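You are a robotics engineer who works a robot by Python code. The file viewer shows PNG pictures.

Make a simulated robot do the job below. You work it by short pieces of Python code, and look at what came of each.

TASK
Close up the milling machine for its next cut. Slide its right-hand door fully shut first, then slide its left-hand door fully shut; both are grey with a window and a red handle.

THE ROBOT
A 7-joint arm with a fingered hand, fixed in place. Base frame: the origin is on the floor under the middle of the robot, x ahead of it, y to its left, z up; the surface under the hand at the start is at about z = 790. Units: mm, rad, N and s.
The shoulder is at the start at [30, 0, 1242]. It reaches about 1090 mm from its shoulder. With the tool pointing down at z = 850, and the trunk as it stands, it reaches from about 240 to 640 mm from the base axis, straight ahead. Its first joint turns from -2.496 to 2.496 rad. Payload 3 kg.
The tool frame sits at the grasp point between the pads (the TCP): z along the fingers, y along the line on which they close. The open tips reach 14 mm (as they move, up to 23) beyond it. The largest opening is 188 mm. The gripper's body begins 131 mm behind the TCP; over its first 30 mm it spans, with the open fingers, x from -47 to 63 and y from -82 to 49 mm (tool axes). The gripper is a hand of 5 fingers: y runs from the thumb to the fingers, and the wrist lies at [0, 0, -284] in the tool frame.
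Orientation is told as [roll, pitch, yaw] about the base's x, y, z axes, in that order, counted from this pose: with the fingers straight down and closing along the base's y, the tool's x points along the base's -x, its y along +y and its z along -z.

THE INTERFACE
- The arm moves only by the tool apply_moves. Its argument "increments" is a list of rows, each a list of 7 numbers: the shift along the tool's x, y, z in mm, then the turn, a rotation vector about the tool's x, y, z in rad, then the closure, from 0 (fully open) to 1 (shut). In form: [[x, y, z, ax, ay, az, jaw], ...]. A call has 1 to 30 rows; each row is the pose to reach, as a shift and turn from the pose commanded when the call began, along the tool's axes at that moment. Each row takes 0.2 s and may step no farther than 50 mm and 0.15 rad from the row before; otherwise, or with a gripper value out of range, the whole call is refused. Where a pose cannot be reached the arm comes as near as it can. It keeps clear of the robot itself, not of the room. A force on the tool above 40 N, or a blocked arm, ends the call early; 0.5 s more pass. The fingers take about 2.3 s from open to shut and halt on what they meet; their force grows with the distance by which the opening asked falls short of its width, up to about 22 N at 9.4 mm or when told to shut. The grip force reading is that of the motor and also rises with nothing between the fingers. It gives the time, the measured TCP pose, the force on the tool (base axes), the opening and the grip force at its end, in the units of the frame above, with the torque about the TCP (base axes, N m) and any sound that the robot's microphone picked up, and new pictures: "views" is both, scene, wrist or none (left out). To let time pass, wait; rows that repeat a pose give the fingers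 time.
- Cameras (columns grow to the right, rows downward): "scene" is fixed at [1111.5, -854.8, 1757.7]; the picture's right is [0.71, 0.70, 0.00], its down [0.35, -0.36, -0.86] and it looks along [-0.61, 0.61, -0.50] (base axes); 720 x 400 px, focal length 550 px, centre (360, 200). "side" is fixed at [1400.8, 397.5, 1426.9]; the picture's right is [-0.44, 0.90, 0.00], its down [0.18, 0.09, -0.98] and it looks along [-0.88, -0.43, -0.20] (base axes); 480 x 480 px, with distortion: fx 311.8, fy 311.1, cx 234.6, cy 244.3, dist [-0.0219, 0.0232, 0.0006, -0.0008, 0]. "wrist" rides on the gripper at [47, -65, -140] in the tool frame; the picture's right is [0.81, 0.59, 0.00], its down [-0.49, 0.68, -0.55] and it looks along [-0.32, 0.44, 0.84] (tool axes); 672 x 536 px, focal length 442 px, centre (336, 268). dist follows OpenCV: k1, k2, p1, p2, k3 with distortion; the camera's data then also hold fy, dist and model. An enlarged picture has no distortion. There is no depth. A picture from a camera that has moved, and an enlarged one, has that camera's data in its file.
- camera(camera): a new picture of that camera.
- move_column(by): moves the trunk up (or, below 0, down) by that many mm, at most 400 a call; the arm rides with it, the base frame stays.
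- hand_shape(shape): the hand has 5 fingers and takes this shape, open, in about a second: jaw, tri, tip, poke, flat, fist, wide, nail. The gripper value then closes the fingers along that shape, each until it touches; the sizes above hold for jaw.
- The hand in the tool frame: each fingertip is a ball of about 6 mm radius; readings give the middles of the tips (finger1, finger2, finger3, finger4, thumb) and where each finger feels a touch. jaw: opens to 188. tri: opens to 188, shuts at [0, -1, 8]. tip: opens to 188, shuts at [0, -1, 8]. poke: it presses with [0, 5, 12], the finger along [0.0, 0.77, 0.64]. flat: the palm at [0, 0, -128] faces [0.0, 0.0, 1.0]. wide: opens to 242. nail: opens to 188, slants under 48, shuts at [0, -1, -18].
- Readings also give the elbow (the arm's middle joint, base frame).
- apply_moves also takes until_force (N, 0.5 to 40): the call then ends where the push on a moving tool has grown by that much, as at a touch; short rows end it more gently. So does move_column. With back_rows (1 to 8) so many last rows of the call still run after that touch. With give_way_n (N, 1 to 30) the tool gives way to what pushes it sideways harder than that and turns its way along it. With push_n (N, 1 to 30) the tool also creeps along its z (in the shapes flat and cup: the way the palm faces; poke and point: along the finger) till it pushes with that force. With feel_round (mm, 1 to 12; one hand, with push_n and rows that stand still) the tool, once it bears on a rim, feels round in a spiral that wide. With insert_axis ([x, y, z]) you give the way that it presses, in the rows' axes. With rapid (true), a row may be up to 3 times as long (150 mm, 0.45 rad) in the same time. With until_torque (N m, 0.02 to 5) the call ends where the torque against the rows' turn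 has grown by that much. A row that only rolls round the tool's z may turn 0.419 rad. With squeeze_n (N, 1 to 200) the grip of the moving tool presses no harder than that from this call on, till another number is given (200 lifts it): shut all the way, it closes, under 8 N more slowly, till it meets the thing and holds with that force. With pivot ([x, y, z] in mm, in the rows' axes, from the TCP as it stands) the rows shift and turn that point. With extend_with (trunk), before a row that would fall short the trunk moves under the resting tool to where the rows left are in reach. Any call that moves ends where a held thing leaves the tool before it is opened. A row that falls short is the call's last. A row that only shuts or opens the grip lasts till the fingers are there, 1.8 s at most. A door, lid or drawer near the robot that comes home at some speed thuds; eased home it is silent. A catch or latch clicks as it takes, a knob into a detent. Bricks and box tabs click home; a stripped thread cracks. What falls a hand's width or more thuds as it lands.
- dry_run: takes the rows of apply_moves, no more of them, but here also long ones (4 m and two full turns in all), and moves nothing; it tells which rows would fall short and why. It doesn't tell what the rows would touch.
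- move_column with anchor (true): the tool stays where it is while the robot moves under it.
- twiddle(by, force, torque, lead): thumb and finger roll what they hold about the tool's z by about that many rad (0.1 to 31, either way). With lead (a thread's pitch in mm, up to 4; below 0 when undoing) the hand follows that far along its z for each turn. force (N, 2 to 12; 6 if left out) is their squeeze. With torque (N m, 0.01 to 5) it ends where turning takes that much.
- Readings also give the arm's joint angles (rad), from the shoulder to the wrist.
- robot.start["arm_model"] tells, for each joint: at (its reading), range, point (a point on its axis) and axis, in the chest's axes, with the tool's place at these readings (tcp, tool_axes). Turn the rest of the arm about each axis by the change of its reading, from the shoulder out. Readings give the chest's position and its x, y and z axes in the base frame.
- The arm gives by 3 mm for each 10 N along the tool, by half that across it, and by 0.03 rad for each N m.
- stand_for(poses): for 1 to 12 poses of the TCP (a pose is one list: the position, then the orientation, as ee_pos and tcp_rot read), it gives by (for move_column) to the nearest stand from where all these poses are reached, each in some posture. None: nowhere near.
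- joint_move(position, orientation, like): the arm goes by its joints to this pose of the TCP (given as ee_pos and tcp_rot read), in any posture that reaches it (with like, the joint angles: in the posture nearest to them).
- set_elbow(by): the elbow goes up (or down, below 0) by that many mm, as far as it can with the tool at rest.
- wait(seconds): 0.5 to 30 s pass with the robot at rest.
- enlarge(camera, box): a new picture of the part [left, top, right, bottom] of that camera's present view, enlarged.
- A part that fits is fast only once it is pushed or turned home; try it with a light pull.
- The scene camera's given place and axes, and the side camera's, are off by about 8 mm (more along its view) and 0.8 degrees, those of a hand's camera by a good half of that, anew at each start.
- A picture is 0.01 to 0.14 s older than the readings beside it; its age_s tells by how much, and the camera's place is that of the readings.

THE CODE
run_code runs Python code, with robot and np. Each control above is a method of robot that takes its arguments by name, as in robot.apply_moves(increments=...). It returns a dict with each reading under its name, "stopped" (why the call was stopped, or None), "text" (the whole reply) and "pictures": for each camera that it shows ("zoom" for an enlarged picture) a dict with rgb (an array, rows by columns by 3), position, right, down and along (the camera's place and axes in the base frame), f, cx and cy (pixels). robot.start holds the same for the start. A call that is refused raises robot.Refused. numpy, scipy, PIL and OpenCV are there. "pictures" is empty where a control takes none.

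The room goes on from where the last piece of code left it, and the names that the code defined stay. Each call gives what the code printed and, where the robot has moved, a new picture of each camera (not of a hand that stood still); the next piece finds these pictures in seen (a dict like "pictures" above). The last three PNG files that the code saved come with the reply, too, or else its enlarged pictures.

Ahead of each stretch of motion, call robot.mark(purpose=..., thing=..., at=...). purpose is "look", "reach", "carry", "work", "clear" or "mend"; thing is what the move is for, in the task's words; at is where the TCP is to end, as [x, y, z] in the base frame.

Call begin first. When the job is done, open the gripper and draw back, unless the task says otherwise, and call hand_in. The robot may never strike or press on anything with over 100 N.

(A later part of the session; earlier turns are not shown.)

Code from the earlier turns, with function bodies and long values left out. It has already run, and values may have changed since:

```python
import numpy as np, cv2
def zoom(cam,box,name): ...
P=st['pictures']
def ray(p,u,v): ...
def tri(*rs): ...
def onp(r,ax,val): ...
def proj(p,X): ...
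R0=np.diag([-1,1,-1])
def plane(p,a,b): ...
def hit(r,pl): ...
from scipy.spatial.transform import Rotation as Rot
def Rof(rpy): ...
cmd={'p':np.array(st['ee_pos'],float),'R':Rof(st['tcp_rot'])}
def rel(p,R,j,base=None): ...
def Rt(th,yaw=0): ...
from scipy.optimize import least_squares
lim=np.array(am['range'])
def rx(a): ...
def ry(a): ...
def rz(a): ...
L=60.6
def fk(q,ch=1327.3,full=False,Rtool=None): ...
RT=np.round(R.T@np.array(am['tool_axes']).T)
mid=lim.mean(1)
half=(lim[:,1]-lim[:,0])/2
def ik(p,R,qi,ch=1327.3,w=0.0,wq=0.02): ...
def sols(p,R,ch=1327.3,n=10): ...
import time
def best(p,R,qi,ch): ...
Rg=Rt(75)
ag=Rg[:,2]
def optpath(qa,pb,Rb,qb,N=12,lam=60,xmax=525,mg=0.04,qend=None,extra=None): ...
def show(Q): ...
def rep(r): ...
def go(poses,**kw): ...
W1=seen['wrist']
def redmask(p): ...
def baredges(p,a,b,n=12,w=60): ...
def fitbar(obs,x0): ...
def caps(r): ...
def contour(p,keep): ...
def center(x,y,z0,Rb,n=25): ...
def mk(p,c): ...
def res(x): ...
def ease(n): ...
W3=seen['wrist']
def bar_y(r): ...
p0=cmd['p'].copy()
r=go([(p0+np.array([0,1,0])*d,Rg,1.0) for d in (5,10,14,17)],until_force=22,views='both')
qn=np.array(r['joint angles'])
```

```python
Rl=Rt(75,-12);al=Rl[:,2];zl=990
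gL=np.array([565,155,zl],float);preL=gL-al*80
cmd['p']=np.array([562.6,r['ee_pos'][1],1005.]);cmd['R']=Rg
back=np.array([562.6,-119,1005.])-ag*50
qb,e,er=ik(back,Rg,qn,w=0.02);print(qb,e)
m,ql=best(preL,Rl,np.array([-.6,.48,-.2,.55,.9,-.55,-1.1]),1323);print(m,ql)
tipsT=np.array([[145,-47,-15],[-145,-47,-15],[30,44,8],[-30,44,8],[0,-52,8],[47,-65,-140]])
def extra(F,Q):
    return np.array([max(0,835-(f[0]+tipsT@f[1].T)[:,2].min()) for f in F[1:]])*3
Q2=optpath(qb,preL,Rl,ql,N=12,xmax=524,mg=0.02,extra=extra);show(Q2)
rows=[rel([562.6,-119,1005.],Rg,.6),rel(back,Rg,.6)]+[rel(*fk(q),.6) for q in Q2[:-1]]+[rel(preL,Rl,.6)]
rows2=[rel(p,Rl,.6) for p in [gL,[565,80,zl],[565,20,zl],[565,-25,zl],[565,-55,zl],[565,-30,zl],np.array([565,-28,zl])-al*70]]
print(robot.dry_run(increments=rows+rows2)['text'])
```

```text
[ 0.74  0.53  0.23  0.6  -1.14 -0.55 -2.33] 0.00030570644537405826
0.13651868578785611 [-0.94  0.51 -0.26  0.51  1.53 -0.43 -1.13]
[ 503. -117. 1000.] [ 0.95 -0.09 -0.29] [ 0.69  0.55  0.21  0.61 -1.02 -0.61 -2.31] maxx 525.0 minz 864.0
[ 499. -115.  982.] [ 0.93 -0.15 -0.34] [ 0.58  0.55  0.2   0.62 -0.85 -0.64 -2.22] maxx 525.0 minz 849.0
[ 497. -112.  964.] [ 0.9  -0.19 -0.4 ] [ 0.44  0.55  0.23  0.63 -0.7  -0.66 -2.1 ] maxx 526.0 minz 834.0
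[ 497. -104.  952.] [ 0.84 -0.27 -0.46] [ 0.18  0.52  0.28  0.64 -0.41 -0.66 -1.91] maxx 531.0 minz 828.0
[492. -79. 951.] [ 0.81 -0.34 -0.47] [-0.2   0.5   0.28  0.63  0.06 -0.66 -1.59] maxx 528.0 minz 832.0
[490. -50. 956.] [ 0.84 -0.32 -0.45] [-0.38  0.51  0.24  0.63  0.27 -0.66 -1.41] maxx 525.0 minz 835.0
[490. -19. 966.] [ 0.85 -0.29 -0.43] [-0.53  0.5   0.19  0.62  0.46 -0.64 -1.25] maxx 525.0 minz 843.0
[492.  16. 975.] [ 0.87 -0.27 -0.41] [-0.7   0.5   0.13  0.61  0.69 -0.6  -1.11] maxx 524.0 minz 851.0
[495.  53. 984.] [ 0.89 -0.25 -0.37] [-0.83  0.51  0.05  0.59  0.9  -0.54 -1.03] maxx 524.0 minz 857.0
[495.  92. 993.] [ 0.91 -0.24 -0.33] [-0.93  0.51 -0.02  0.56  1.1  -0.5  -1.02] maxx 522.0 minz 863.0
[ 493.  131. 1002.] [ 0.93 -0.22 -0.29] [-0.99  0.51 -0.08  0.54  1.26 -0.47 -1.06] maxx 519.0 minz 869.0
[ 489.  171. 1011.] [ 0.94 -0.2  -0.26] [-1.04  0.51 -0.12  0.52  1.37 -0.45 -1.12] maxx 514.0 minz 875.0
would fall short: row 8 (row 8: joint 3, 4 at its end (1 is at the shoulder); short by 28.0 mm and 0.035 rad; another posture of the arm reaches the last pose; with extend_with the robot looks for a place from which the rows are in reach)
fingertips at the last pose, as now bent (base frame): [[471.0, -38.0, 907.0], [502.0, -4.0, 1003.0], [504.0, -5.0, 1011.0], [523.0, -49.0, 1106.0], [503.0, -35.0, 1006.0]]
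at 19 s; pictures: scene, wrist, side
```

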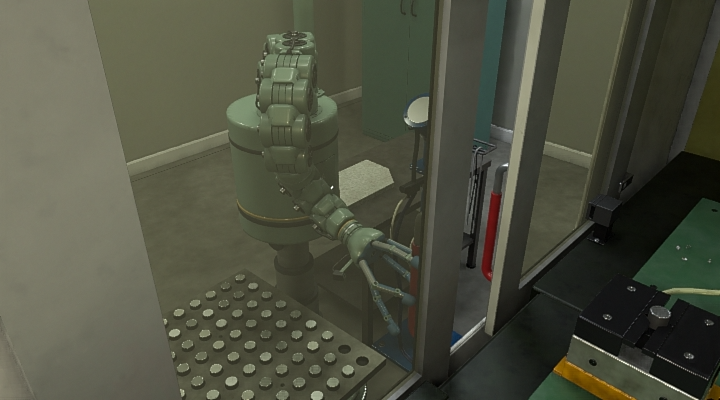

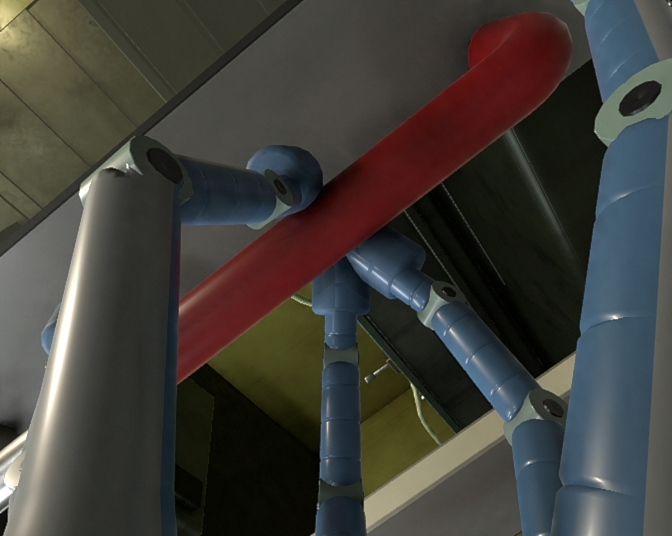

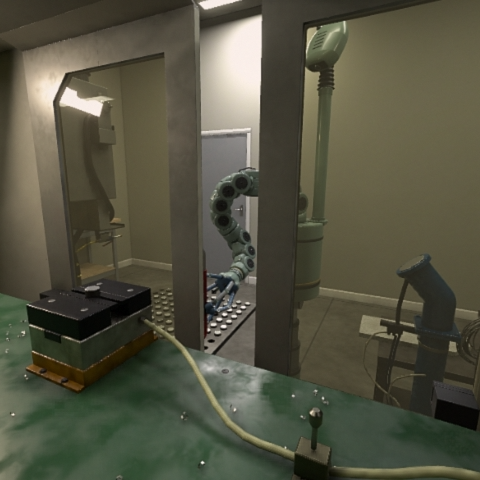

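```python
def planar(rr,z,th,ch=1323):
    def f(x):
        p,R=fk(np.array([0,x[0],0,x[1],0,x[2],-np.pi/2]),ch);return [p[0]-rr,p[2]-z,(3*x[0]+4*x[1]+3*x[2]-(np.pi-np.radians(th)))*300]
    s=least_squares(f,[.45,.55,-.5]);x=s.x
    return min(lim[1,1]-x[0],lim[3,1]-x[1],x[2]-lim[5,0]) if s.cost<1 else -9
for rr in (490,520):
  print('r',rr)
  for th in (70,65,60,55,50,45,40,30):
    print(th,np.array([planar(rr,z,th) for z in range(860,1061,20)])*100)
print(list(range(860,1061,20)))
```

```text
r 490
70 [ -4.4   -5.78  -7.03  -8.16  -9.15  -9.99 -10.68 -11.19 -11.51 -11.61 -11.44]
65 [ -1.27  -2.42  -3.43  -4.29  -5.01  -5.57  -5.94  -6.1   -6.92  -8.68 -10.31]
60 [  2.56   1.66   0.91   0.31  -0.13  -2.11  -4.    -5.78  -7.44  -8.98 -10.38]
55 [ 7.04  5.24  3.13  1.12 -0.79 -2.6  -4.31 -5.89 -7.34 -8.65 -9.81]
50 [ 6.71  4.66  2.71  0.87 -0.88 -2.5  -4.01 -5.39 -6.63 -7.71 -8.62]
45 [ 6.56  4.66  2.87  1.19 -0.37 -1.82 -3.13 -4.31 -5.33 -6.2  -6.9 ]
40 [ 6.98  5.23  3.6   2.08  0.69 -0.58 -1.71 -2.7  -3.53 -4.21 -4.71]
30 [9.45 7.98 6.63 5.41 4.32 3.36 2.54 1.86 1.34 0.96 0.74]
r 520
70 [-1.62 -1.89 -3.   -3.96 -4.77 -5.43 -5.92 -6.23 -6.33 -6.21 -6.96]
65 [ 1.74  1.64  0.78  0.07 -0.48 -0.85 -1.04 -2.59 -4.34 -5.96 -7.46]
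60 [ 5.04  5.85  5.24  4.22  2.23  0.34 -1.43 -3.1  -4.65 -6.06 -7.34]
55 [ 8.22  7.54  5.51  3.59  1.77  0.06 -1.54 -3.01 -4.35 -5.56 -6.61]
50 [ 9.14  7.16  5.29  3.53  1.88  0.35 -1.06 -2.34 -3.48 -4.47 -5.31]
45 [ 9.19  7.36  5.65  4.05  2.57  1.21 -0.02 -1.11 -2.06 -2.86 -3.5 ]
40 [ 9.79  8.12  6.55  5.11  3.79  2.6   1.54  0.62 -0.16 -0.79 -1.25]
30 [12.62 11.2   9.91  8.74  7.7   6.79  6.01  5.37  4.87  4.52  4.31]
[860, 880, 900, 920, 940, 960, 980, 1000, 1020, 1040, 1060]
at 19 s; pictures: none, as the robot has not moved
```

```python
from scipy.interpolate import PchipInterpolator, CubicSpline
def spline(K,n):
    K=np.array(K,float);d=np.r_[0,np.cumsum(np.linalg.norm(np.diff(K*[1,1,1,3,3],axis=0),axis=1))]
    f=PchipInterpolator(d,K,axis=0);return [(v[:3],Rt(v[3],v[4])) for v in f(np.linspace(0,d[-1],n+1)[1:])]
def clear(path,bars=((563,-123),(563,155))):
    db=1e9;mx=0;dt=1e9
    for p,R in path:
        pts=[tipsT[i]*s+(1-s)*np.r_[tipsT[i][:2]/np.linalg.norm(tipsT[i][:2])*40,-140] for i in range(5) for s in (1,.8,.6,.4)]
        T=p+np.array(pts+[tipsT[5]])@R.T
        for b in bars:
            m=T[:,2]>880
            db=min(db,np.hypot(T[m,0]-b[0],T[m,1]-b[1]).min()-24)
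        mx=max(mx,T[:,0].max()+12)
        dd=np.linalg.norm(np.maximum(0,np.c_[T[:,0]-500,T[:,1]+135,T[:,2]-805]),axis=1).min()-12;dt=min(dt,dd)
    return round(db),round(mx),round(dt)
k0=list(back)+[75,0];k9=list(preL)+[75,-12]
cands={
'A':[k0,[503,-75,975,71,-12],[520,-15,925,62,-10],[520,50,930,63,-8],[500,120,975,70,-10],k9],
'B':[k0,[503,-80,970,71,-14],[525,-25,920,61,-14],[530,30,920,61,-12],[505,105,965,69,-12],k9],
'C':[k0,[505,-78,980,71,-12],[535,-20,945,64,-12],[540,35,945,64,-12],[505,105,980,71,-12],k9],
'D':[k0,[503,-80,965,71,-16],[525,-30,905,60,-20],[525,30,905,60,-16],[505,105,960,69,-12],k9],
}
for k,K in cands.items():
    path=spline(K,16)
    rows=[rel([562.6,-119,1005.],Rg,.6),rel(back,Rg,.6)]+[rel(p,R,.6) for p,R in path]
    print(k,clear(spline(K,60)),robot.dry_run(increments=rows+rows2)['text'].split('\n')[0])
```

```text
A (2, 578, 34) would fall short: row 18 (row 18: the arm would meet the robot's body; short by 12.0 mm and 0.017 rad; another posture of the arm reaches the last pose; with extend_with the robot looks for a place from which the rows are in reach)
B (-5, 588, 29) every row is in reach
C (-3, 591, 37) would fall short: row 18 (row 18: the arm would meet the robot's body; short by 10.0 mm and 0.0 rad; another posture of the arm reaches the last pose; with extend_with the robot looks for a place from which the rows are in reach)
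D (-9, 581, 27) every row is in reach
at 19 s; pictures: scene, wrist, side
```

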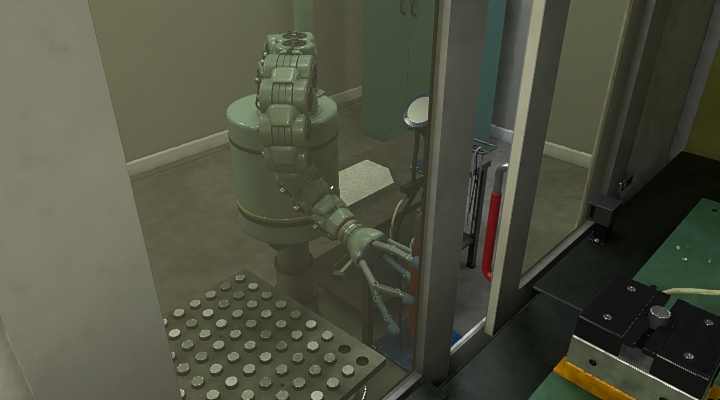

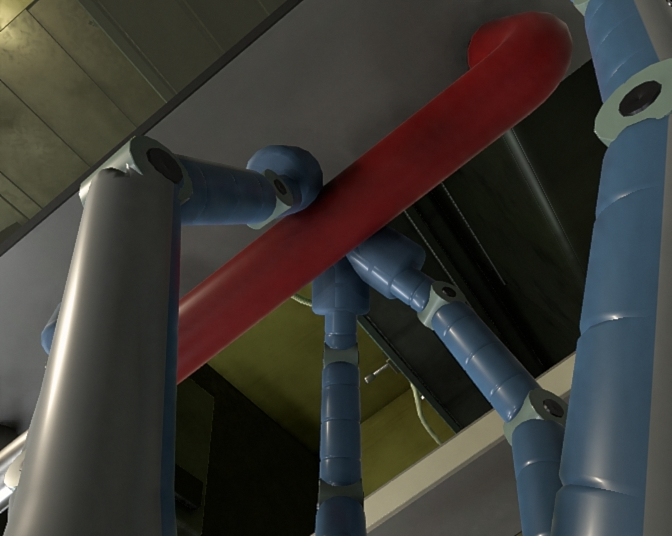

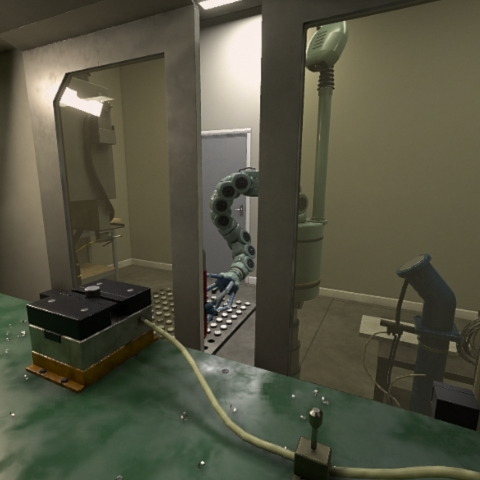

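```python
def jac(q):
    p,R=fk(q);J=np.zeros((6,7))
    for i in range(7):
        d=q.copy();d[i]+=1e-5;a,B=fk(d);M=B@R.T
        J[:,i]=np.r_[(a-p)/1000,M[2,1],M[0,2],M[1,0]]/1e-5
    return p,R,J
def follow(q,path,wt=np.ones(7),it=3):
    q=q.copy();out=[]
    for p,R in path:
        for k in range(it):
            a,B,J=jac(q);e=np.r_[(p-a)/1000,Rot.from_matrix(R@B.T).as_rotvec()]
            Wi=1/wt
            for _ in range(3):
                dq=Wi*(J.T@np.linalg.solve((J*Wi)@J.T+1e-6*np.eye(6),e))
                bad=((q+dq>lim[:,1])|(q+dq<lim[:,0]))&(Wi>1e-4)
                if not bad.any():break
                Wi=np.where(bad,1e-5,Wi)
            q=np.clip(q+dq,lim[:,0],lim[:,1])
        out.append(np.r_[q,np.linalg.norm(fk(q)[0]-p)])
    return np.array(out)
qa=np.array([1.026,.553,.096,.29,-1.314,-.41,-1.243])
pa=[(np.array([562,y,1005.]),Rg) for y in np.linspace(-423,-108,22)]
for wt in [np.ones(7),np.array([1,3,2,4,1,3,1.]),np.array([1,9,4,16,1,9,1.])]:
    o=follow(qa,pa,wt);print(o[14],o[-1])
print('real  .752 .506 .173 .506 -1.016 -.501 -1.941 | .531 .518 .169 .567 -.838 -.592 -2.094')
def body(q):
    pts=fk(q,1323.,True)[2][5:13];return min(np.hypot(max(0,np.hypot(a[0],a[1])-145),max(0,a[2]-1230)) for a in pts)-50
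for k in 'AB':
    path=[(np.array([562.6,-119,1005.])-ag*d,Rg) for d in (0,25,50)]+spline(cands[k],16)
    o=follow(qn,path)
    print(k)
    for (p,R),q in zip(path,o): print(p.round(),q,round(body(q[:7])),clear([(p,R)]))
```

```text
[ 0.75  0.51  0.17  0.5  -1.03 -0.5  -1.93  0.  ] [ 0.52  0.52  0.19  0.57 -0.87 -0.59 -2.1   0.  ]
[ 0.76  0.51  0.16  0.51 -1.02 -0.5  -1.93  0.  ] [ 0.52  0.52  0.19  0.57 -0.87 -0.59 -2.1   0.  ]
[ 0.76  0.51  0.17  0.51 -1.03 -0.5  -1.93  0.  ] [ 0.51  0.52  0.21  0.57 -0.9  -0.58 -2.12  0.  ]
real  .752 .506 .173 .506 -1.016 -.501 -1.941 | .531 .518 .169 .567 -.838 -.592 -2.094
A
[ 563. -119. 1005.] [ 0.55  0.52  0.18  0.56 -0.88 -0.58 -2.09  0.  ] 86 (13, 598, 53)
[ 538. -119. 1011.] [ 0.67  0.52  0.14  0.58 -0.92 -0.59 -2.17  0.  ] 67 (19, 573, 58)
[ 514. -119. 1018.] [ 0.79  0.52  0.09  0.6  -0.96 -0.6  -2.24  0.  ] 48 (26, 549, 65)
[ 508. -106. 1004.] [ 0.64  0.55  0.15  0.62 -0.89 -0.66 -2.28  0.  ] 24 (23, 541, 52)
[504. -91. 990.] [ 0.41  0.58  0.35  0.62 -1.02 -0.65 -2.36  0.  ] 10 (19, 540, 40)
[503. -77. 976.] [ 0.23  0.58  0.42  0.62 -0.96 -0.67 -2.29  0.  ] 8 (14, 541, 34)
[506. -61. 960.] [ 0.07  0.58  0.48  0.62 -0.9  -0.66 -2.22  0.  ] 15 (6, 546, 37)
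[512. -45. 942.] [-0.11  0.56  0.56  0.61 -0.82 -0.62 -2.15  0.  ] 27 (3, 561, 47)
[518. -28. 928.] [-0.26  0.55  0.61  0.59 -0.73 -0.58 -2.08  0.  ] 38 (15, 574, 63)
[520.  -9. 925.] [-0.36  0.54  0.61  0.59 -0.64 -0.58 -2.02  0.  ] 44 (35, 578, 82)
[520.  15. 926.] [-0.47  0.54  0.61  0.59 -0.56 -0.59 -1.97  0.  ] 46 (59, 578, 104)
[520.  39. 929.] [-0.59  0.53  0.62  0.58 -0.46 -0.6  -1.9   0.  ] 51 (53, 578, 127)
[519.  61. 933.] [-0.72  0.52  0.62  0.58 -0.34 -0.6  -1.82  0.  ] 57 (32, 575, 148)
[514.  80. 943.] [-0.85  0.52  0.63  0.58 -0.23 -0.61 -1.76  0.  ] 59 (17, 566, 168)
[507.  98. 958.] [-0.97  0.51  0.63  0.57 -0.1  -0.63 -1.69  0.  ] 62 (10, 553, 187)
[501. 116. 972.] [-1.12  0.5   0.63  0.57  0.06 -0.63 -1.61  0.  ] 69 (13, 541, 207)
[497. 134. 985.] [-1.26  0.49  0.62  0.55  0.22 -0.61 -1.54  0.  ] 79 (22, 534, 227)
[493. 153. 998.] [-1.39  0.48  0.62  0.53  0.38 -0.6  -1.51  0.  ] 91 (35, 529, 247)
[ 489.  171. 1011.] [-1.5   0.48  0.61  0.51  0.51 -0.58 -1.5   0.  ] 105 (46, 526, 268)
B
[ 563. -119. 1005.] [ 0.55  0.52  0.18  0.56 -0.88 -0.58 -2.09  0.  ] 86 (13, 598, 53)
[ 538. -119. 1011.] [ 0.67  0.52  0.14  0.58 -0.92 -0.59 -2.17  0.  ] 67 (19, 573, 58)
[ 514. -119. 1018.] [ 0.79  0.52  0.09  0.6  -0.96 -0.6  -2.24  0.  ] 48 (26, 549, 65)
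[ 508. -108. 1002.] [ 0.63  0.55  0.15  0.62 -0.89 -0.66 -2.28  0.  ] 23 (25, 540, 50)
[504. -95. 987.] [ 0.36  0.58  0.38  0.62 -1.03 -0.66 -2.34  0.  ] 9 (23, 541, 36)
[503. -82. 972.] [ 0.11  0.59  0.53  0.62 -1.03 -0.65 -2.28  0.  ] 8 (18, 542, 29)
[506. -67. 954.] [-0.06  0.58  0.58  0.61 -0.92 -0.64 -2.19  0.  ] 15 (6, 547, 31)
[514. -52. 935.] [-0.21  0.56  0.58  0.6  -0.7  -0.61 -2.06  0.  ] 34 (-5, 562, 44)
[523. -34. 922.] [-0.35  0.53  0.58  0.58 -0.51 -0.59 -1.94  0.  ] 53 (5, 578, 63)
[527. -14. 920.] [-0.5   0.53  0.62  0.57 -0.44 -0.57 -1.89  0.  ] 59 (26, 583, 83)
[529.  12. 920.] [-0.62  0.52  0.62  0.56 -0.35 -0.56 -1.83  0.  ] 66 (53, 587, 107)
[530.  35. 920.] [-0.74  0.52  0.62  0.55 -0.24 -0.56 -1.76  0.  ] 73 (57, 588, 130)
[525.  56. 928.] [-0.86  0.51  0.62  0.55 -0.14 -0.56 -1.7   0.  ] 74 (37, 580, 149)
[517.  75. 941.] [-0.97  0.51  0.62  0.55 -0.05 -0.59 -1.65  0.  ] 73 (21, 566, 168)
[509.  94. 957.] [-1.09  0.5   0.63  0.55  0.06 -0.6  -1.59  0.  ] 73 (11, 551, 186)
[503. 113. 970.] [-1.21  0.5   0.63  0.54  0.18 -0.6  -1.54  0.  ] 78 (10, 541, 206)
[498. 132. 983.] [-1.32  0.49  0.63  0.53  0.3  -0.59 -1.51  0.  ] 85 (19, 536, 226)
[493. 152. 997.] [-1.42  0.48  0.62  0.52  0.41 -0.58 -1.5   0.  ] 95 (34, 530, 247)
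[ 489.  171. 1011.] [-1.51  0.47  0.62  0.51  0.5  -0.58 -1.5   0.  ] 105 (46, 526, 268)
at 19 s; pictures: none, as the robot has not moved
```

```python
for u in (226,338):
    o,d=ray(P['scene'],u,115);n=np.cross(d,[0,0,1]);n/=np.linalg.norm(n);print('drum r',o@n)
def brot(ax,a):
    c,s=np.cos(a),np.sin(a);M=np.zeros((len(a),3,3));i,j=(ax+1)%3,(ax+2)%3
    M[:,ax,ax]=1;M[:,i,i]=c;M[:,j,j]=c;M[:,i,j]=-s;M[:,j,i]=s;return M
CH=[(0,2,-1,0)]+[(1,1,1,L)]*3+[(2,0,1,L)]*2+[(3,1,1,L)]*4+[(4,2,1,56.5),(5,1,1,L),(5,1,1,L),(5,1,1,284),(6,2,1,0)]
def bfk(Q,ch=1323.):
    B=len(Q);p=np.tile([30,0,ch],(B,1));R=np.tile(np.eye(3),(B,1,1));Ps=[];As=[]
    for j,ax,sg,l in CH:
        Ps.append(p);As.append(R[:,:,ax]*sg);R=R@brot(ax,Q[:,j]*sg);p=p+R[:,:,2]*l
    Ps=np.stack(Ps,1);As=np.stack(As,1)
    Jh=np.concatenate([np.cross(As,(p[:,None]-Ps)/1000),As],2)
    return p,R@RT,np.einsum('bhk,hj->bkj',Jh,SEL),Ps
SEL=np.zeros((len(CH),7));SEL[np.arange(len(CH)),[c[0] for c in CH]]=1
def bR(V): return brot(2,np.radians(V[:,4]))@brot(1,-np.radians(V[:,3]))@R0@brot(2,np.radians(V[:,5]))
FP=np.array([tipsT[i]*s+(1-s)*np.r_[tipsT[i][:2]/np.linalg.norm(tipsT[i][:2])*40,-140] for i in range(5) for s in (1,.8,.55)]+[tipsT[5],[108,-35,3],[-108,-35,3]])
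def bfollow(q,V):
    B,N,_=V.shape;Q=np.tile(q,(B,1));out=[];bd=[]
    for k in range(N):
        R=bR(V[:,k])
        for it in range(2):
            p,Bm,J,Ps=bfk(Q);M=R@Bm.transpose(0,2,1)
            e=np.c_[(V[:,k,:3]-p)/1000,(M[:,2,1]-M[:,1,2])/2,(M[:,0,2]-M[:,2,0])/2,(M[:,1,0]-M[:,0,1])/2]
            Q=Q+np.einsum('bkj,bk->bj',J,np.linalg.solve(J@J.transpose(0,2,1)+1e-5*np.eye(6),e[...,None])[...,0])
        out.append(Q);A=Ps[:,7:15]
        bd.append(np.hypot(np.maximum(0,np.hypot(A[...,0],A[...,1])-145),np.maximum(0,A[...,2]-1230)).min(1)-50)
    return np.stack(out,1),np.stack(bd,1)
from scipy.special import comb
def bez(n,N):
    s=np.linspace(0,1,N+1)[1:,None];k=np.arange(n+1)[None];return comb(n,k)*s**k*(1-s)**(n-k)
NB=8;NT=26;BZ=bez(NB,NT)
v0=np.array([562.6,-120,1005,75,0,0.])
def build(X):
    B=len(X);th=np.clip(X[:,-3],73,80);yw=np.clip(X[:,-2],-20,0);z=np.clip(X[:,-1],975,1030)
    a=np.c_[np.sin(np.radians(th))*np.cos(np.radians(yw)),np.sin(np.radians(th))*np.sin(np.radians(yw)),-np.cos(np.radians(th))]
    g=np.c_[np.full(B,565.),np.full(B,155.),z,th,yw,np.zeros(B)];pg=g.copy();pg[:,:3]-=a*55
    b0=v0.copy();b0[:3]-=ag*25
    K=np.concatenate([np.tile(b0,(B,1,1)),X[:,:-3].reshape(B,NB-1,6),pg[:,None]],1)
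    T=np.einsum('nk,bkd->bnd',BZ,K)
    tail=[(pg+g)/2,g]+[g+[0,-d,0,0,0,0] for d in (35,70,105,140,175,205)]
    return np.concatenate([np.tile(b0,(B,1,1)),T,np.stack(tail,1)],1)
def metrics(V):
    Q,bd=bfollow(qn,V);B,N,_=V.shape
    R=bR(V[:,:NT+1].reshape(-1,6)).reshape(B,NT+1,3,3);T=V[:,:NT+1,None,:3]+np.einsum('bnij,pj->bnpi',R,FP)
    db=np.minimum(*[np.hypot(np.maximum(0,563-T[...,0]),T[...,1]-b).min(2)-24 for b in (-123,155)])
    dd=600-T[...,0].max(2)
    dt=np.linalg.norm(np.maximum(0,T*[1,1,1]-[500,-135,805]),axis=3).min(2)-12
    mg=(half-np.abs(Q-mid)).min(2)
    return Q,bd,db,dd,dt,mg
def cost(X):
    V=build(X);Q,bd,db,dd,dt,mg=metrics(V)
    D=np.diff(V[:,:NT+2]*[1,1,1,3,3,2],axis=1);ln=np.linalg.norm(D,axis=2).sum(1);cv=np.linalg.norm(np.diff(D,axis=1),axis=2).sum(1)
    jl=np.linalg.norm(np.diff(Q,axis=1),axis=2).sum(1)
    pen=lambda x,m,w:(np.maximum(0,m-x)**2).sum(1)*w
    return ln+cv+jl*25+pen(bd,42,.3)+pen(db,15,2)+pen(dd,10,1)+pen(dt,30,1)+pen(mg*1000,25,.2)
def cma(x,sig,iters=120,lam=160,seed=0,tmax=70):
    rg=np.random.default_rng(seed);n=len(x);C=np.diag(sig**2);mu=lam//4;w=np.log(mu+.5)-np.log(np.arange(1,mu+1));w/=w.sum();bx,bc=x,1e18;t=time.time()
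    for i in range(iters):
        X=x+rg.standard_normal((lam,n))@np.linalg.cholesky(C+1e-9*np.eye(n)).T;X[0]=x;c=np.nan_to_num(cost(X),nan=1e12);o=np.argsort(c)[:mu]
        if c[o[0]]<bc:bx,bc=X[o[0]].copy(),c[o[0]]
        Y=X[o]-x;x=x+w@Y;C=.88*C+.12*(Y.T*w)@Y
        if time.time()-t>tmax:break
    return bx,bc
x0=np.r_[np.array([[490,-125,1015,75,0,0],[490,-85,990,72,8,0],[540,-30,950,66,10,0],[570,0,930,62,0,0],[550,40,940,66,-10,0],[500,85,975,72,-15,0],[485,150,1000,75,-12,0]]).ravel(),75,-12,990.]
sig=np.r_[np.tile([12,12,12,3,5,4],7),1,2,6.]
t=time.time();xb,cb=cma(x0,sig,iters=200);print(cb,time.time()-t,xb[-3:])
def pr(xb):
    V=build(xb[None]);Q,bd,db,dd,dt,mg=metrics(V)
    for k in range(V.shape[1]): print(V[0,k].round(),Q[0,k],bd[0,k].round(),*([db[0,k].round(),dd[0,k].round(),dt[0,k].round()] if k<=NT else []),mg[0,k].round(3))
pr(xb)
```

```text
drum r -165.31288225678654
drum r 129.55015860710685
760.0966405051563 43.52440667152405 [ 70.52 -12.18 969.05]
[ 538. -120. 1011.   75.    0.    0.] [ 0.67  0.52  0.14  0.58 -0.92 -0.59 -2.17] 66.0 8.0 31.0 58.0 0.063
[ 524. -121. 1007.   77.    1.    3.] [ 0.77  0.54  0.09  0.57 -0.99 -0.6  -2.15] 56.0 15.0 49.0 50.0 0.076
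[ 512. -115. 1002.   79.    3.    2.] [ 0.85  0.56  0.06  0.56 -1.04 -0.6  -2.18] 48.0 16.0 63.0 44.0 0.079
[ 504. -107.  998.   80.    5.    1.] [ 0.91  0.58  0.03  0.55 -1.07 -0.6  -2.22] 44.0 15.0 72.0 40.0 0.069
[500. -97. 994.  80.   6.  -1.] [ 0.94  0.58  0.01  0.54 -1.09 -0.59 -2.26] 42.0 15.0 76.0 37.0 0.061
[499. -87. 990.  80.   8.  -2.] [ 0.93  0.59  0.01  0.54 -1.08 -0.59 -2.28] 41.0 15.0 75.0 35.0 0.06
[501. -77. 986.  78.   9.  -3.] [ 0.89  0.58  0.01  0.54 -1.06 -0.59 -2.3 ] 42.0 15.0 70.0 32.0 0.064
[506. -66. 981.  77.   9.  -3.] [ 0.82  0.58  0.02  0.55 -1.01 -0.6  -2.29] 42.0 15.0 62.0 30.0 0.07
[512. -55. 977.  75.   9.  -3.] [ 0.72  0.57  0.04  0.56 -0.95 -0.6  -2.28] 42.0 15.0 53.0 30.0 0.076
[519. -44. 971.  73.   8.  -3.] [ 0.6   0.56  0.08  0.57 -0.88 -0.61 -2.25] 42.0 17.0 43.0 34.0 0.067
[525. -32. 966.  71.   6.  -2.] [ 0.46  0.56  0.12  0.58 -0.82 -0.62 -2.21] 42.0 23.0 34.0 42.0 0.057
[531. -19. 960.  70.   4.  -2.] [ 0.31  0.56  0.18  0.59 -0.76 -0.63 -2.17] 42.0 32.0 27.0 53.0 0.048
[535.  -6. 955.  69.   2.  -2.] [ 0.14  0.56  0.25  0.59 -0.7  -0.64 -2.11] 42.0 44.0 22.0 66.0 0.039
[538.   7. 950.  69.   0.  -1.] [-0.04  0.56  0.33  0.59 -0.65 -0.65 -2.05] 43.0 56.0 20.0 80.0 0.032
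[538.  20. 946.  69.  -2.  -1.] [-0.23  0.56  0.4   0.58 -0.59 -0.65 -1.97] 43.0 67.0 21.0 95.0 0.026
[536.  32. 943.  70.  -3.  -1.] [-0.44  0.57  0.48  0.57 -0.52 -0.66 -1.88] 42.0 55.0 26.0 108.0 0.024
[532.  44. 941.  71.  -4.  -1.] [-0.67  0.57  0.55  0.56 -0.41 -0.65 -1.75] 42.0 44.0 32.0 122.0 0.028
[527.  56. 941.  72.  -5.  -2.] [-0.92  0.58  0.6   0.54 -0.24 -0.64 -1.6 ] 42.0 34.0 40.0 134.0 0.025
[521.  68. 943.  73.  -6.  -2.] [-1.12  0.58  0.6   0.52 -0.02 -0.62 -1.44] 44.0 25.0 49.0 146.0 0.025
[515.  79. 946.  74.  -7.  -2.] [-1.25  0.59  0.58  0.51  0.17 -0.6  -1.32] 45.0 19.0 57.0 158.0 0.053
[509.  90. 951.  75.  -7.  -1.] [-1.34  0.59  0.56  0.51  0.31 -0.59 -1.26] 48.0 16.0 65.0 170.0 0.057
[505. 102. 957.  76.  -8.  -1.] [-1.39  0.58  0.55  0.5   0.38 -0.58 -1.25] 54.0 15.0 70.0 183.0 0.065
[502. 114. 963.  75.  -9.  -1.] [-1.41  0.57  0.55  0.5   0.43 -0.57 -1.27] 62.0 15.0 73.0 197.0 0.079
[502. 127. 971.  75. -10.  -1.] [-1.42  0.55  0.55  0.5   0.46 -0.57 -1.31] 74.0 16.0 73.0 212.0 0.081
[505. 140. 978.  74. -10.  -0.] [-1.42  0.53  0.55  0.5   0.48 -0.56 -1.36] 88.0 19.0 70.0 228.0 0.081
[509. 153. 984.  74. -11.  -0.] [-1.42  0.51  0.55  0.49  0.52 -0.55 -1.41] 104.0 24.0 65.0 244.0 0.083
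[514. 166. 991.  73. -12.   0.] [-1.43  0.49  0.54  0.49  0.55 -0.53 -1.46] 119.0 14.0 60.0 260.0 0.085
[539. 161. 983.  73. -12.   0.] [-1.4   0.51  0.53  0.46  0.53 -0.5  -1.47] 128.0 0.095
[565. 155. 975.  73. -12.   0.] [-1.38  0.53  0.53  0.43  0.52 -0.47 -1.47] 139.0 0.101
[565. 120. 975.  73. -12.   0.] [-1.28  0.52  0.57  0.46  0.33 -0.51 -1.49] 119.0 0.055
[565.  85. 975.  73. -12.   0.] [-1.12  0.51  0.61  0.5   0.13 -0.56 -1.54] 101.0 0.023
[565.  50. 975.  73. -12.   0.] [-0.91  0.52  0.6   0.53 -0.08 -0.6  -1.63] 84.0 0.024
[565.  15. 975.  73. -12.   0.] [-0.66  0.52  0.56  0.55 -0.25 -0.63 -1.73] 71.0 0.047
[565. -20. 975.  73. -12.   0.] [-0.41  0.53  0.48  0.57 -0.37 -0.65 -1.81] 64.0 0.026
[565. -50. 975.  73. -12.   0.] [-0.21  0.53  0.42  0.58 -0.44 -0.66 -1.86] 64.0 0.02
at 19 s; pictures: none, as the robot has not moved
```

```python
V=build(xb[None])[0];Q,_=bfollow(qn,V[None]);Q=Q[0]
print('post dist',min(np.linalg.norm(fk(q,1323.,True)[2]-[54,502,1107],axis=1).min() for q in Q))
Rl=Rt(73,-12);al=Rl[:,2];zl=975.;gL=np.array([565,155,zl])
VT=V[:NT+1];d=np.r_[0,np.cumsum(np.linalg.norm(np.diff(VT*[1,1,1,3,3,2],axis=0),axis=1))]
f=CubicSpline(d,VT,axis=0);VS=f(np.linspace(0,d[-1],19));tr=[(v[:3],bR(v[None])[0]) for v in VS]
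cmd['p']=np.array([562.6,-110,1005.])
rows=[rel([562.6,-116,1005.],Rg,.6)]+[rel(p,R,.6) for p,R in tr]
for name,end in [('straight',[(np.array([565,-25,zl])-al*60,Rl)]),('yaw',[(np.array([565,-25,zl])-al*30,Rl),([505,-15,975],Rt(70,-20)),([480,15,975],Rt(68,-28))])]:
    rows2=[rel(p,Rl,.6) for p in [gL,[565,85,zl],[565,20,zl],[565,-25,zl],[565,-58,zl],[565,-28,zl]]]+[rel(p,R,.6) for p,R in end]
    print(name,robot.dry_run(increments=rows+rows2)['text'].split('\n')[0])
```

```text
post dist 303.88872740665386
straight every row is in reach
yaw every row is in reach
at 19 s; pictures: scene, wrist, side
```

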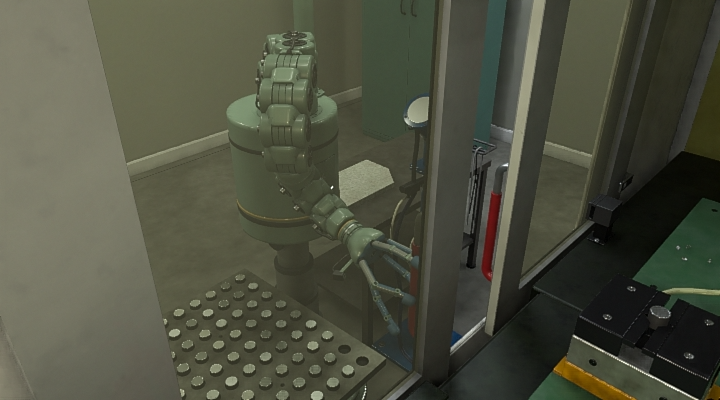

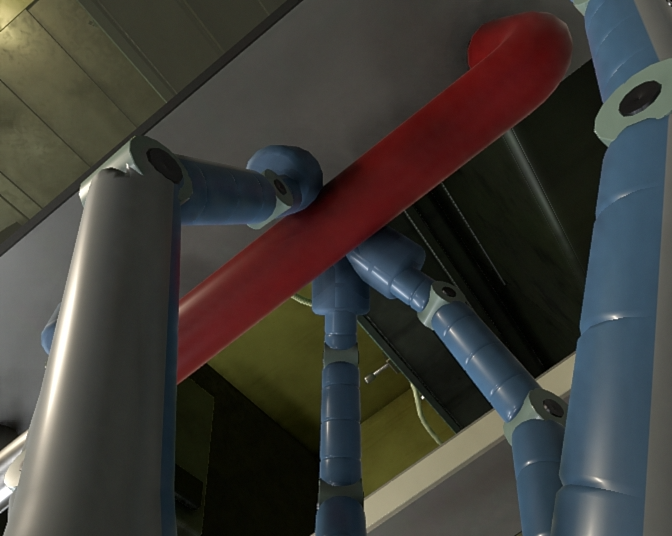

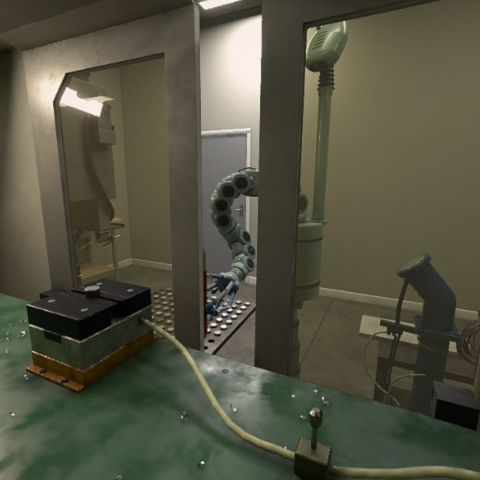

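```python
robot.mark(purpose='clear',thing="right-hand door's red handle",at=[538.0,-120.0,1011.0])
r=robot.apply_moves(increments=[[0,-4,0,0,0,0,0.6]]);print(r['text'])
assert r['stopped'] is None and r['finger_gap']>60
cmd['p']=np.array(r['ee_pos'],float);cmd['R']=Rof(r['tcp_rot'])
print('rot dev',Rot.from_matrix(cmd['R']@Rg.T).as_rotvec()*1000)
assert -128<cmd['p'][1]<-108
robot.mark(purpose='reach',thing="left-hand door's red handle",at=[float(v) for v in tr[-1][0]])
r=go([(p,R,.6) for p,R in tr],views='both')
```

```text
clock: 20.0
ee_pos: [563.8, -115.2, 1005.1]
tcp_rot: [0.01, -1.31, -0.01]
ft_force: [0.4, 0.0, -0.5]
wrist_torque: [0.0, 0.01, 0.06]
finger_gap: 31.7
grasp_force: 0.0
shape: tri
fingertips: [[103.3, -33.0, 4.8], [5.7, 7.5, 2.8], [-5.6, 8.7, 2.1], [-103.4, -33.3, 5.5], [-0.3, -26.9, 9.5]]
joint angles: [0.543, 0.517, 0.18, 0.565, -0.874, -0.579, -2.089]
elbow: [281.1, -218.7, 1261.1]
joints allow a turn about the tool's z of: [5.061, -1.745]
trunk travel left (down, up): [-346.0, 144.0]
chest position: [0.8, -0.4, 1321.9]
chest axes: [[1.0, 0.0, 0.0], [0.0, 1.0, -0.0001], [0.0, 0.0001, 1.0]]
Traceback (most recent call last):
  File "code29", line 3, in <module>
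    assert r['stopped'] is None and r['finger_gap']>60
           ^^^^^^^^^^^^^^^^^^^^^^^^^^^^^^^^^^^^^^^^^^^
AssertionError
at 20 s; pictures: scene, wrist, side
```

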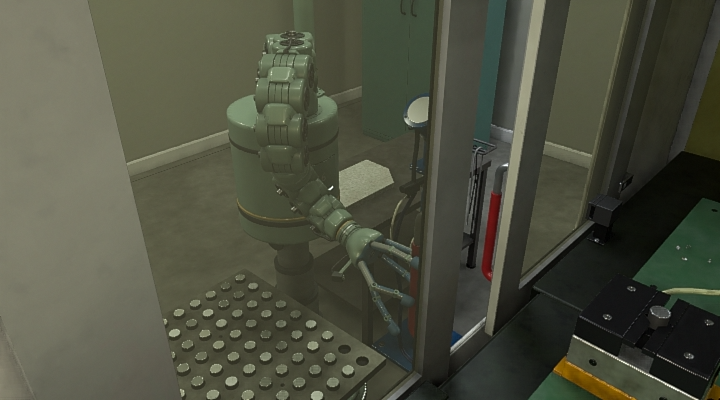

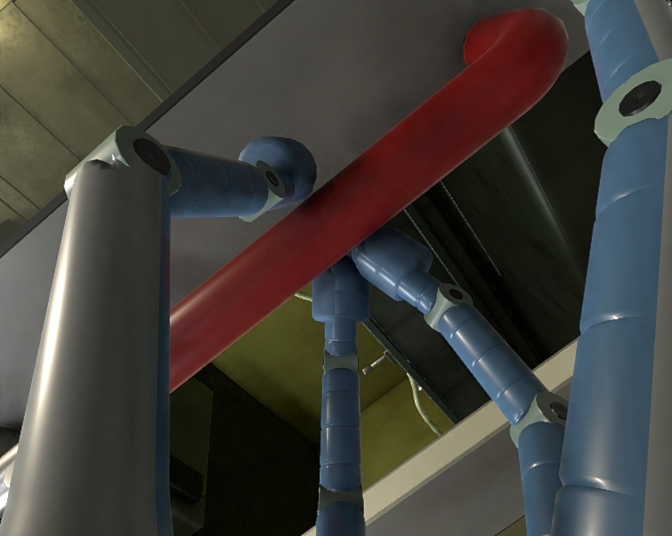

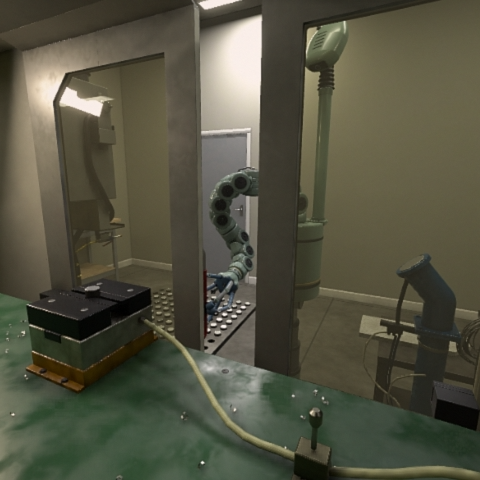

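```python
cmd['p']=np.array(r['ee_pos'],float);cmd['R']=Rof(r['tcp_rot'])
print('rot dev',Rot.from_matrix(cmd['R']@Rg.T).as_rotvec()*1000)
robot.mark(purpose='reach',thing="left-hand door's red handle",at=[float(v) for v in tr[-1][0]])
r=go([(np.array([556.,-118,1007]),Rg,.6)]+[(p,R,.6) for p,R in tr],views='both')
```

```text
rot dev [ 2.58 -1.02 -0.34]
clock: 24.9
ee_pos: [511.4, 164.2, 990.4]
tcp_rot: [-0.001, -1.276, -0.211]
ft_force: [-0.1, 0.0, -0.6]
wrist_torque: [0.02, 0.03, 0.0]
finger_gap: 75.5
grasp_force: 0.0
shape: tri
fingertips: [[135.6, -44.1, -16.6], [26.5, 34.4, 6.4], [-25.8, 34.7, 7.3], [-136.1, -44.6, -16.3], [0.2, -44.5, 8.4]]
joint angles: [-1.37, 0.499, 0.466, 0.494, 0.641, -0.532, -1.4]
elbow: [233.2, 258.2, 1283.8]
joints allow a turn about the tool's z of: [0.349, -1.745]
trunk travel left (down, up): [-346.0, 144.0]
chest position: [0.7, -0.3, 1321.8]
chest axes: [[1.0, 0.0, 0.0001], [0.0, 1.0, -0.0002], [-0.0001, 0.0002, 1.0]]
at 25 s; pictures: scene, wrist, side
```

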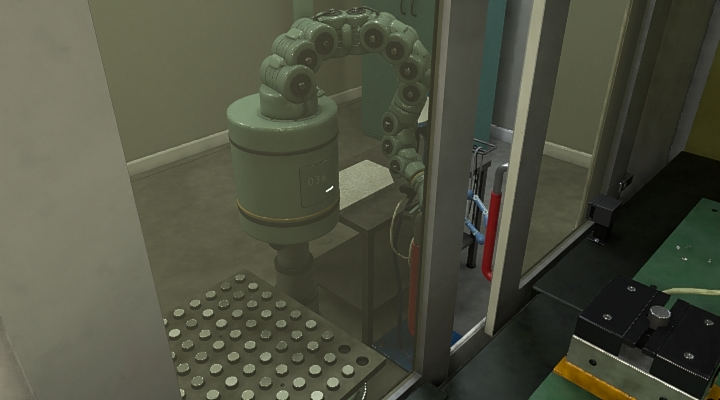

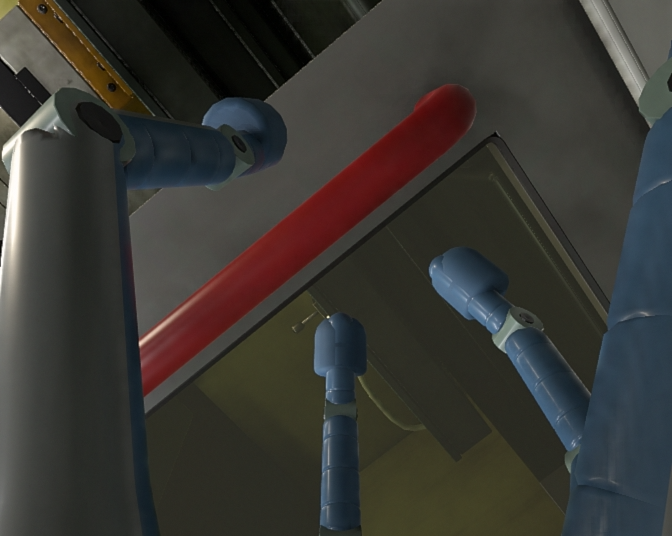

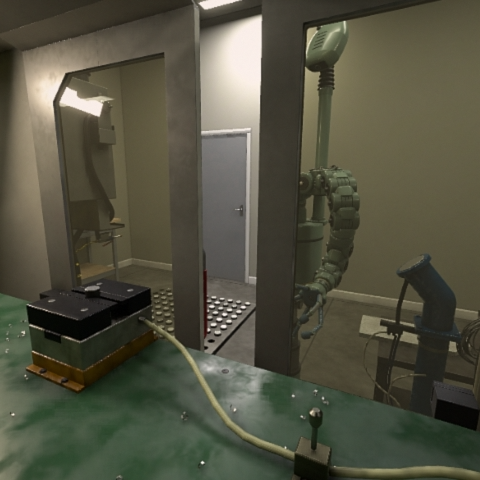

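```python
W4=seen['wrist']
E=baredges(W4,(190,330),(400,150))
for e in E[::3]:
    m=(e[0]+e[1])/2;X=onp(ray(W4,*m),0,565);o,d1=ray(W4,*e[0]);_,d2=ray(W4,*e[1]);print(X,np.linalg.norm(X-o)*np.arccos(d1@d2))
for WW,a,b,nm in [(W1,(195,285),(430,90),'R ref'),]:
    for e in baredges(WW,a,b)[::4]:
        m=(e[0]+e[1])/2;X=onp(ray(WW,*m),0,565);o,d1=ray(WW,*e[0]);_,d2=ray(WW,*e[1]);print(nm,X,np.linalg.norm(X-o)*np.arccos(d1@d2))
print('L edge',onp(ray(W4,380,2),0,613),onp(ray(W4,135,212),0,613))
print(cmd['p'],r['ee_pos'],Rot.from_matrix(Rof(r['tcp_rot'])@Rl.T).as_rotvec()*1000)
```

```text
[ 565.   161.6 1075.6] 23.643335270101772
[ 565.   161.5 1037.7] 24.104768345438785
[ 565.   161.7 1000.6] 24.21213601203039
[565.  161.9 964.3] 24.209261888558665
R ref [ 565.  -421.9 1115.5] 23.531842991431777
R ref [ 565.  -421.9 1050.6] 23.647046469662286
R ref [ 565.  -421.8  988.8] 23.812955604076848
L edge [613.   97.5 892.5] [ 613.    97.4 1070.1]
[513.59 166.1  991.08] [511.4, 164.2, 990.4] [-0.68 -1.81 -2.52]
at 25 s; pictures: none, as the robot has not moved
```

```python
cmd['p']=np.array(r['ee_pos'],float)+[0.5,0.3,0]
gL=np.array([564.5,159.3,zl]);p0=cmd['p'].copy()
robot.mark(purpose='reach',thing="left-hand door's red handle",at=[float(v) for v in gL])
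r=go([(p0+(gL-p0)*s,Rl,j) for s,j in [(.25,.62),(.6,.64),(.87,.66),(1,.68)]]+[(gL,Rl,1.0)],views='both')
print(bar_y(r))
```

```text
clock: 27.7
ee_pos: [567.2, 161.3, 975.7]
tcp_rot: [-0.015, -1.276, -0.191]
ft_force: [3.7, -0.3, -0.3]
wrist_torque: [0.01, 0.04, -0.01]
finger_gap: 19.6
grasp_force: 14.4
shape: tri
fingertips: [[137.5, -43.7, -16.4], [9.7, 13.9, 7.0], [-8.1, 11.5, 8.6], [-137.2, -42.9, -16.9], [0.3, -17.0, 8.3]]
touch: [-, [10.1, 9.9, 5.7], [-7.0, 7.9, 5.8], -, [0.0, -14.4, 5.6]]
joint angles: [-1.285, 0.525, 0.436, 0.445, 0.593, -0.482, -1.45]
elbow: [264.6, 249.8, 1271.0]
joints allow a turn about the tool's z of: [0.873, -1.571]
trunk travel left (down, up): [-346.0, 144.0]
chest position: [1.0, -0.5, 1321.8]
chest axes: [[1.0, 0.0, -0.0002], [0.0, 1.0, 0.0], [0.0002, 0.0, 1.0]]
[572.38 158.02 973.97]
at 28 s; pictures: scene, wrist, side
```

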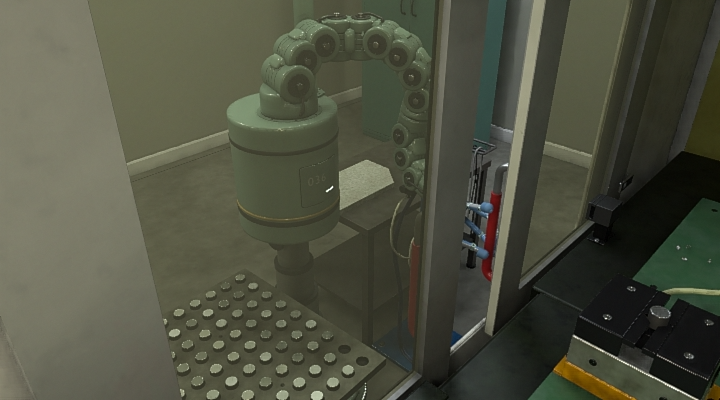

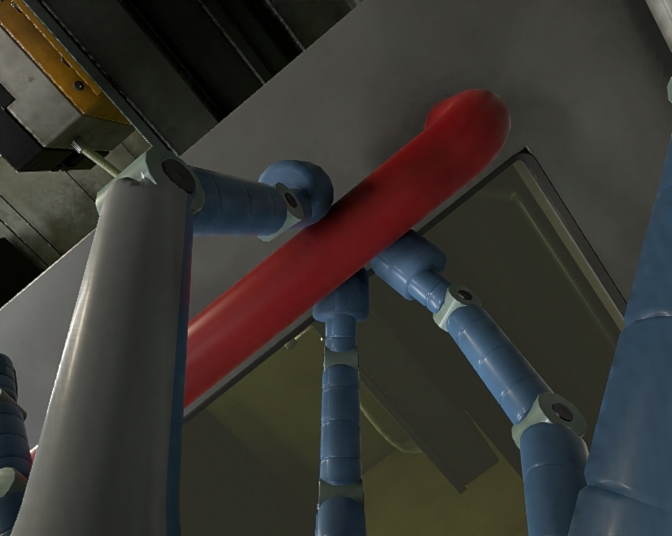

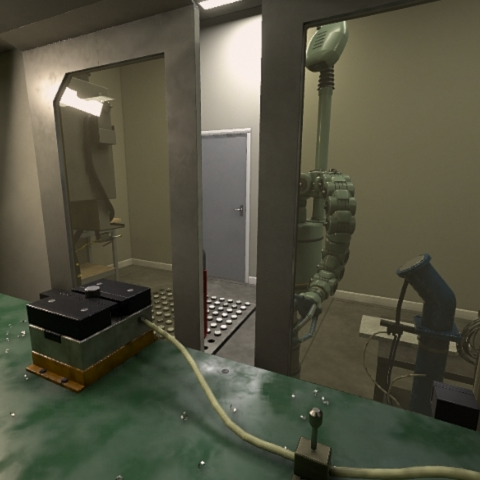

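```python
p0=cmd['p'].copy();tg=p0+[-1.5,-158,0]
print(robot.dry_run(increments=[rel(tg,Rl,1),rel(p0+[-1.5,-190,0],Rl,1),rel(p0+[-1.5,-222,0],Rl,1)])['text'])
robot.mark(purpose='work',thing='left-hand door',at=[float(v) for v in tg])
r=go([(p0+(tg-p0)*s,Rl,1.0) for s in ease(13)],views='both');print(bar_y(r),cmd['p'])
```

```text
every row is in reach
fingertips at the last pose, as now bent (base frame): [[500.0, -93.0, 849.0], [570.0, -48.0, 964.0], [576.0, -53.0, 981.0], [578.0, -109.0, 1111.0], [568.0, -79.0, 973.0]]
clock: 30.7
ee_pos: [572.3, 11.1, 976.4]
tcp_rot: [0.013, -1.279, -0.214]
ft_force: [19.2, 11.4, -0.4]
wrist_torque: [0.04, -0.05, -0.08]
finger_gap: 18.2
grasp_force: 21.9
shape: tri
fingertips: [[103.1, -32.9, 5.9], [11.3, 14.4, 8.1], [-7.0, 10.5, 6.6], [-103.6, -33.4, 5.6], [-0.9, -6.7, 3.2]]
touch: [-, [13.5, 15.1, 3.9], [-10.5, 13.6, -0.7], -, [1.0, -6.1, -0.1]]
joint angles: [-0.511, 0.524, 0.321, 0.562, 0.068, -0.651, -1.52]
elbow: [343.3, 63.9, 1258.4]
joints allow a turn about the tool's z of: [4.712, -1.92]
trunk travel left (down, up): [-346.0, 144.0]
chest position: [0.3, 1.1, 1322.4]
chest axes: [[1.0, 0.0, -0.0015], [0.0, 1.0, -0.0007], [0.0015, 0.0007, 1.0]]
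[578.51  12.77 974.68] [572.3  11.1 976.4]
at 31 s; pictures: scene, wrist, side
```

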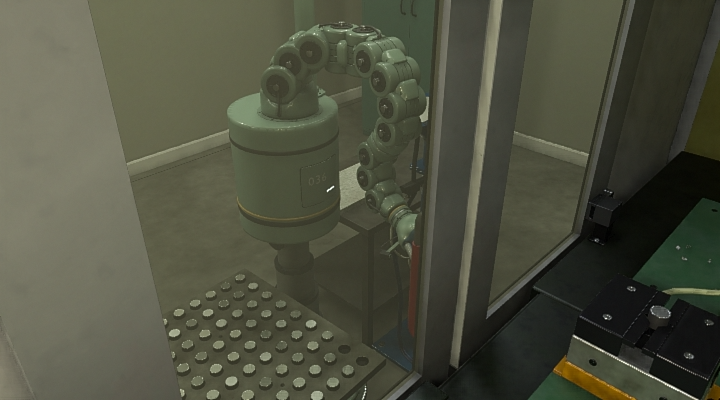

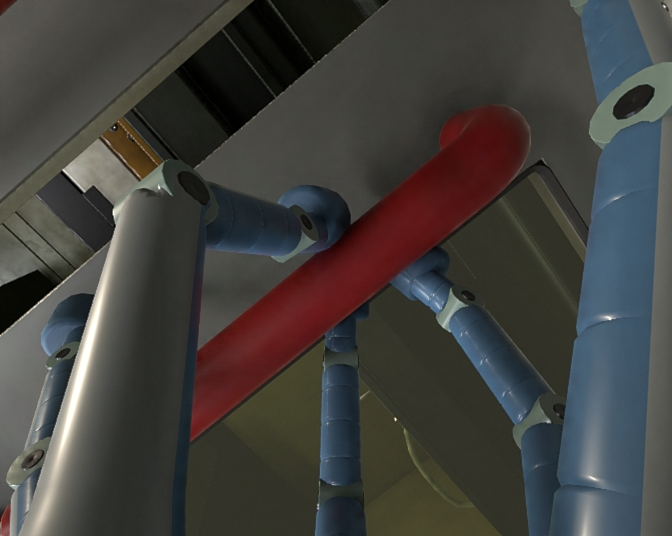

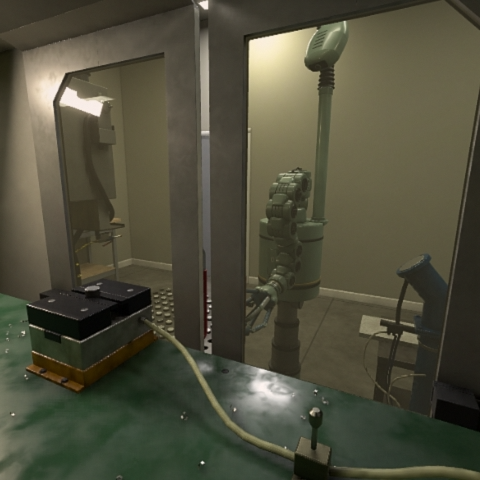

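```python
W5=seen['wrist']
print('L edge',onp(ray(W5,385,2),0,613),onp(ray(W5,200,165),0,613),'R edge',onp(ray(W5,250,2),0,635),onp(ray(W5,2,222),0,635))
cmd['p']=tg.copy();cmd['R']=Rl
robot.mark(purpose='work',thing='left-hand door',at=[570.0,-32.0,975.0])
r=go([(tg+[min(3,d*.2),-d,0],Rl,1.0) for d in np.arange(8,73,8)],until_force=14,views='both');print(bar_y(r))
```

```text
L edge [613.  -45.7 898.3] [ 613.   -44.9 1000.1] R edge [635.  -84.7 938.6] [ 635.   -84.9 1090.5]
clock: 33.3
ee_pos: [577.9, -29.8, 976.8]
tcp_rot: [0.037, -1.284, -0.233]
ft_force: [13.4, 2.0, -0.9]
wrist_torque: [-0.01, -0.06, -0.15]
finger_gap: 15.8
grasp_force: 22.0
shape: tri
fingertips: [[103.1, -32.9, 5.9], [8.5, 10.3, 7.2], [-3.6, 6.5, 5.1], [-103.6, -33.4, 5.6], [0.2, -2.2, 2.2]]
touch: [-, [14.6, 15.6, -4.6], [-8.1, 10.0, -4.7], -, [0.0, -3.0, -4.4]]
joint angles: [-0.264, 0.527, 0.211, 0.569, 0.035, -0.665, -1.532]
elbow: [356.8, 19.4, 1255.9]
joints allow a turn about the tool's z of: [4.887, -1.92]
trunk travel left (down, up): [-347.0, 143.0]
chest position: [2.2, -0.1, 1323.1]
chest axes: [[1.0, -0.0001, -0.001], [0.0001, 1.0, -0.0001], [0.001, 0.0001, 1.0]]
heard: click
stopped in row 7: the force on the tool changed by as much as was asked; the commanded pose now lies on the row's line, as far along as the tool got
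[584.16 -27.87 975.14]
at 33 s; pictures: scene, wrist, side
```

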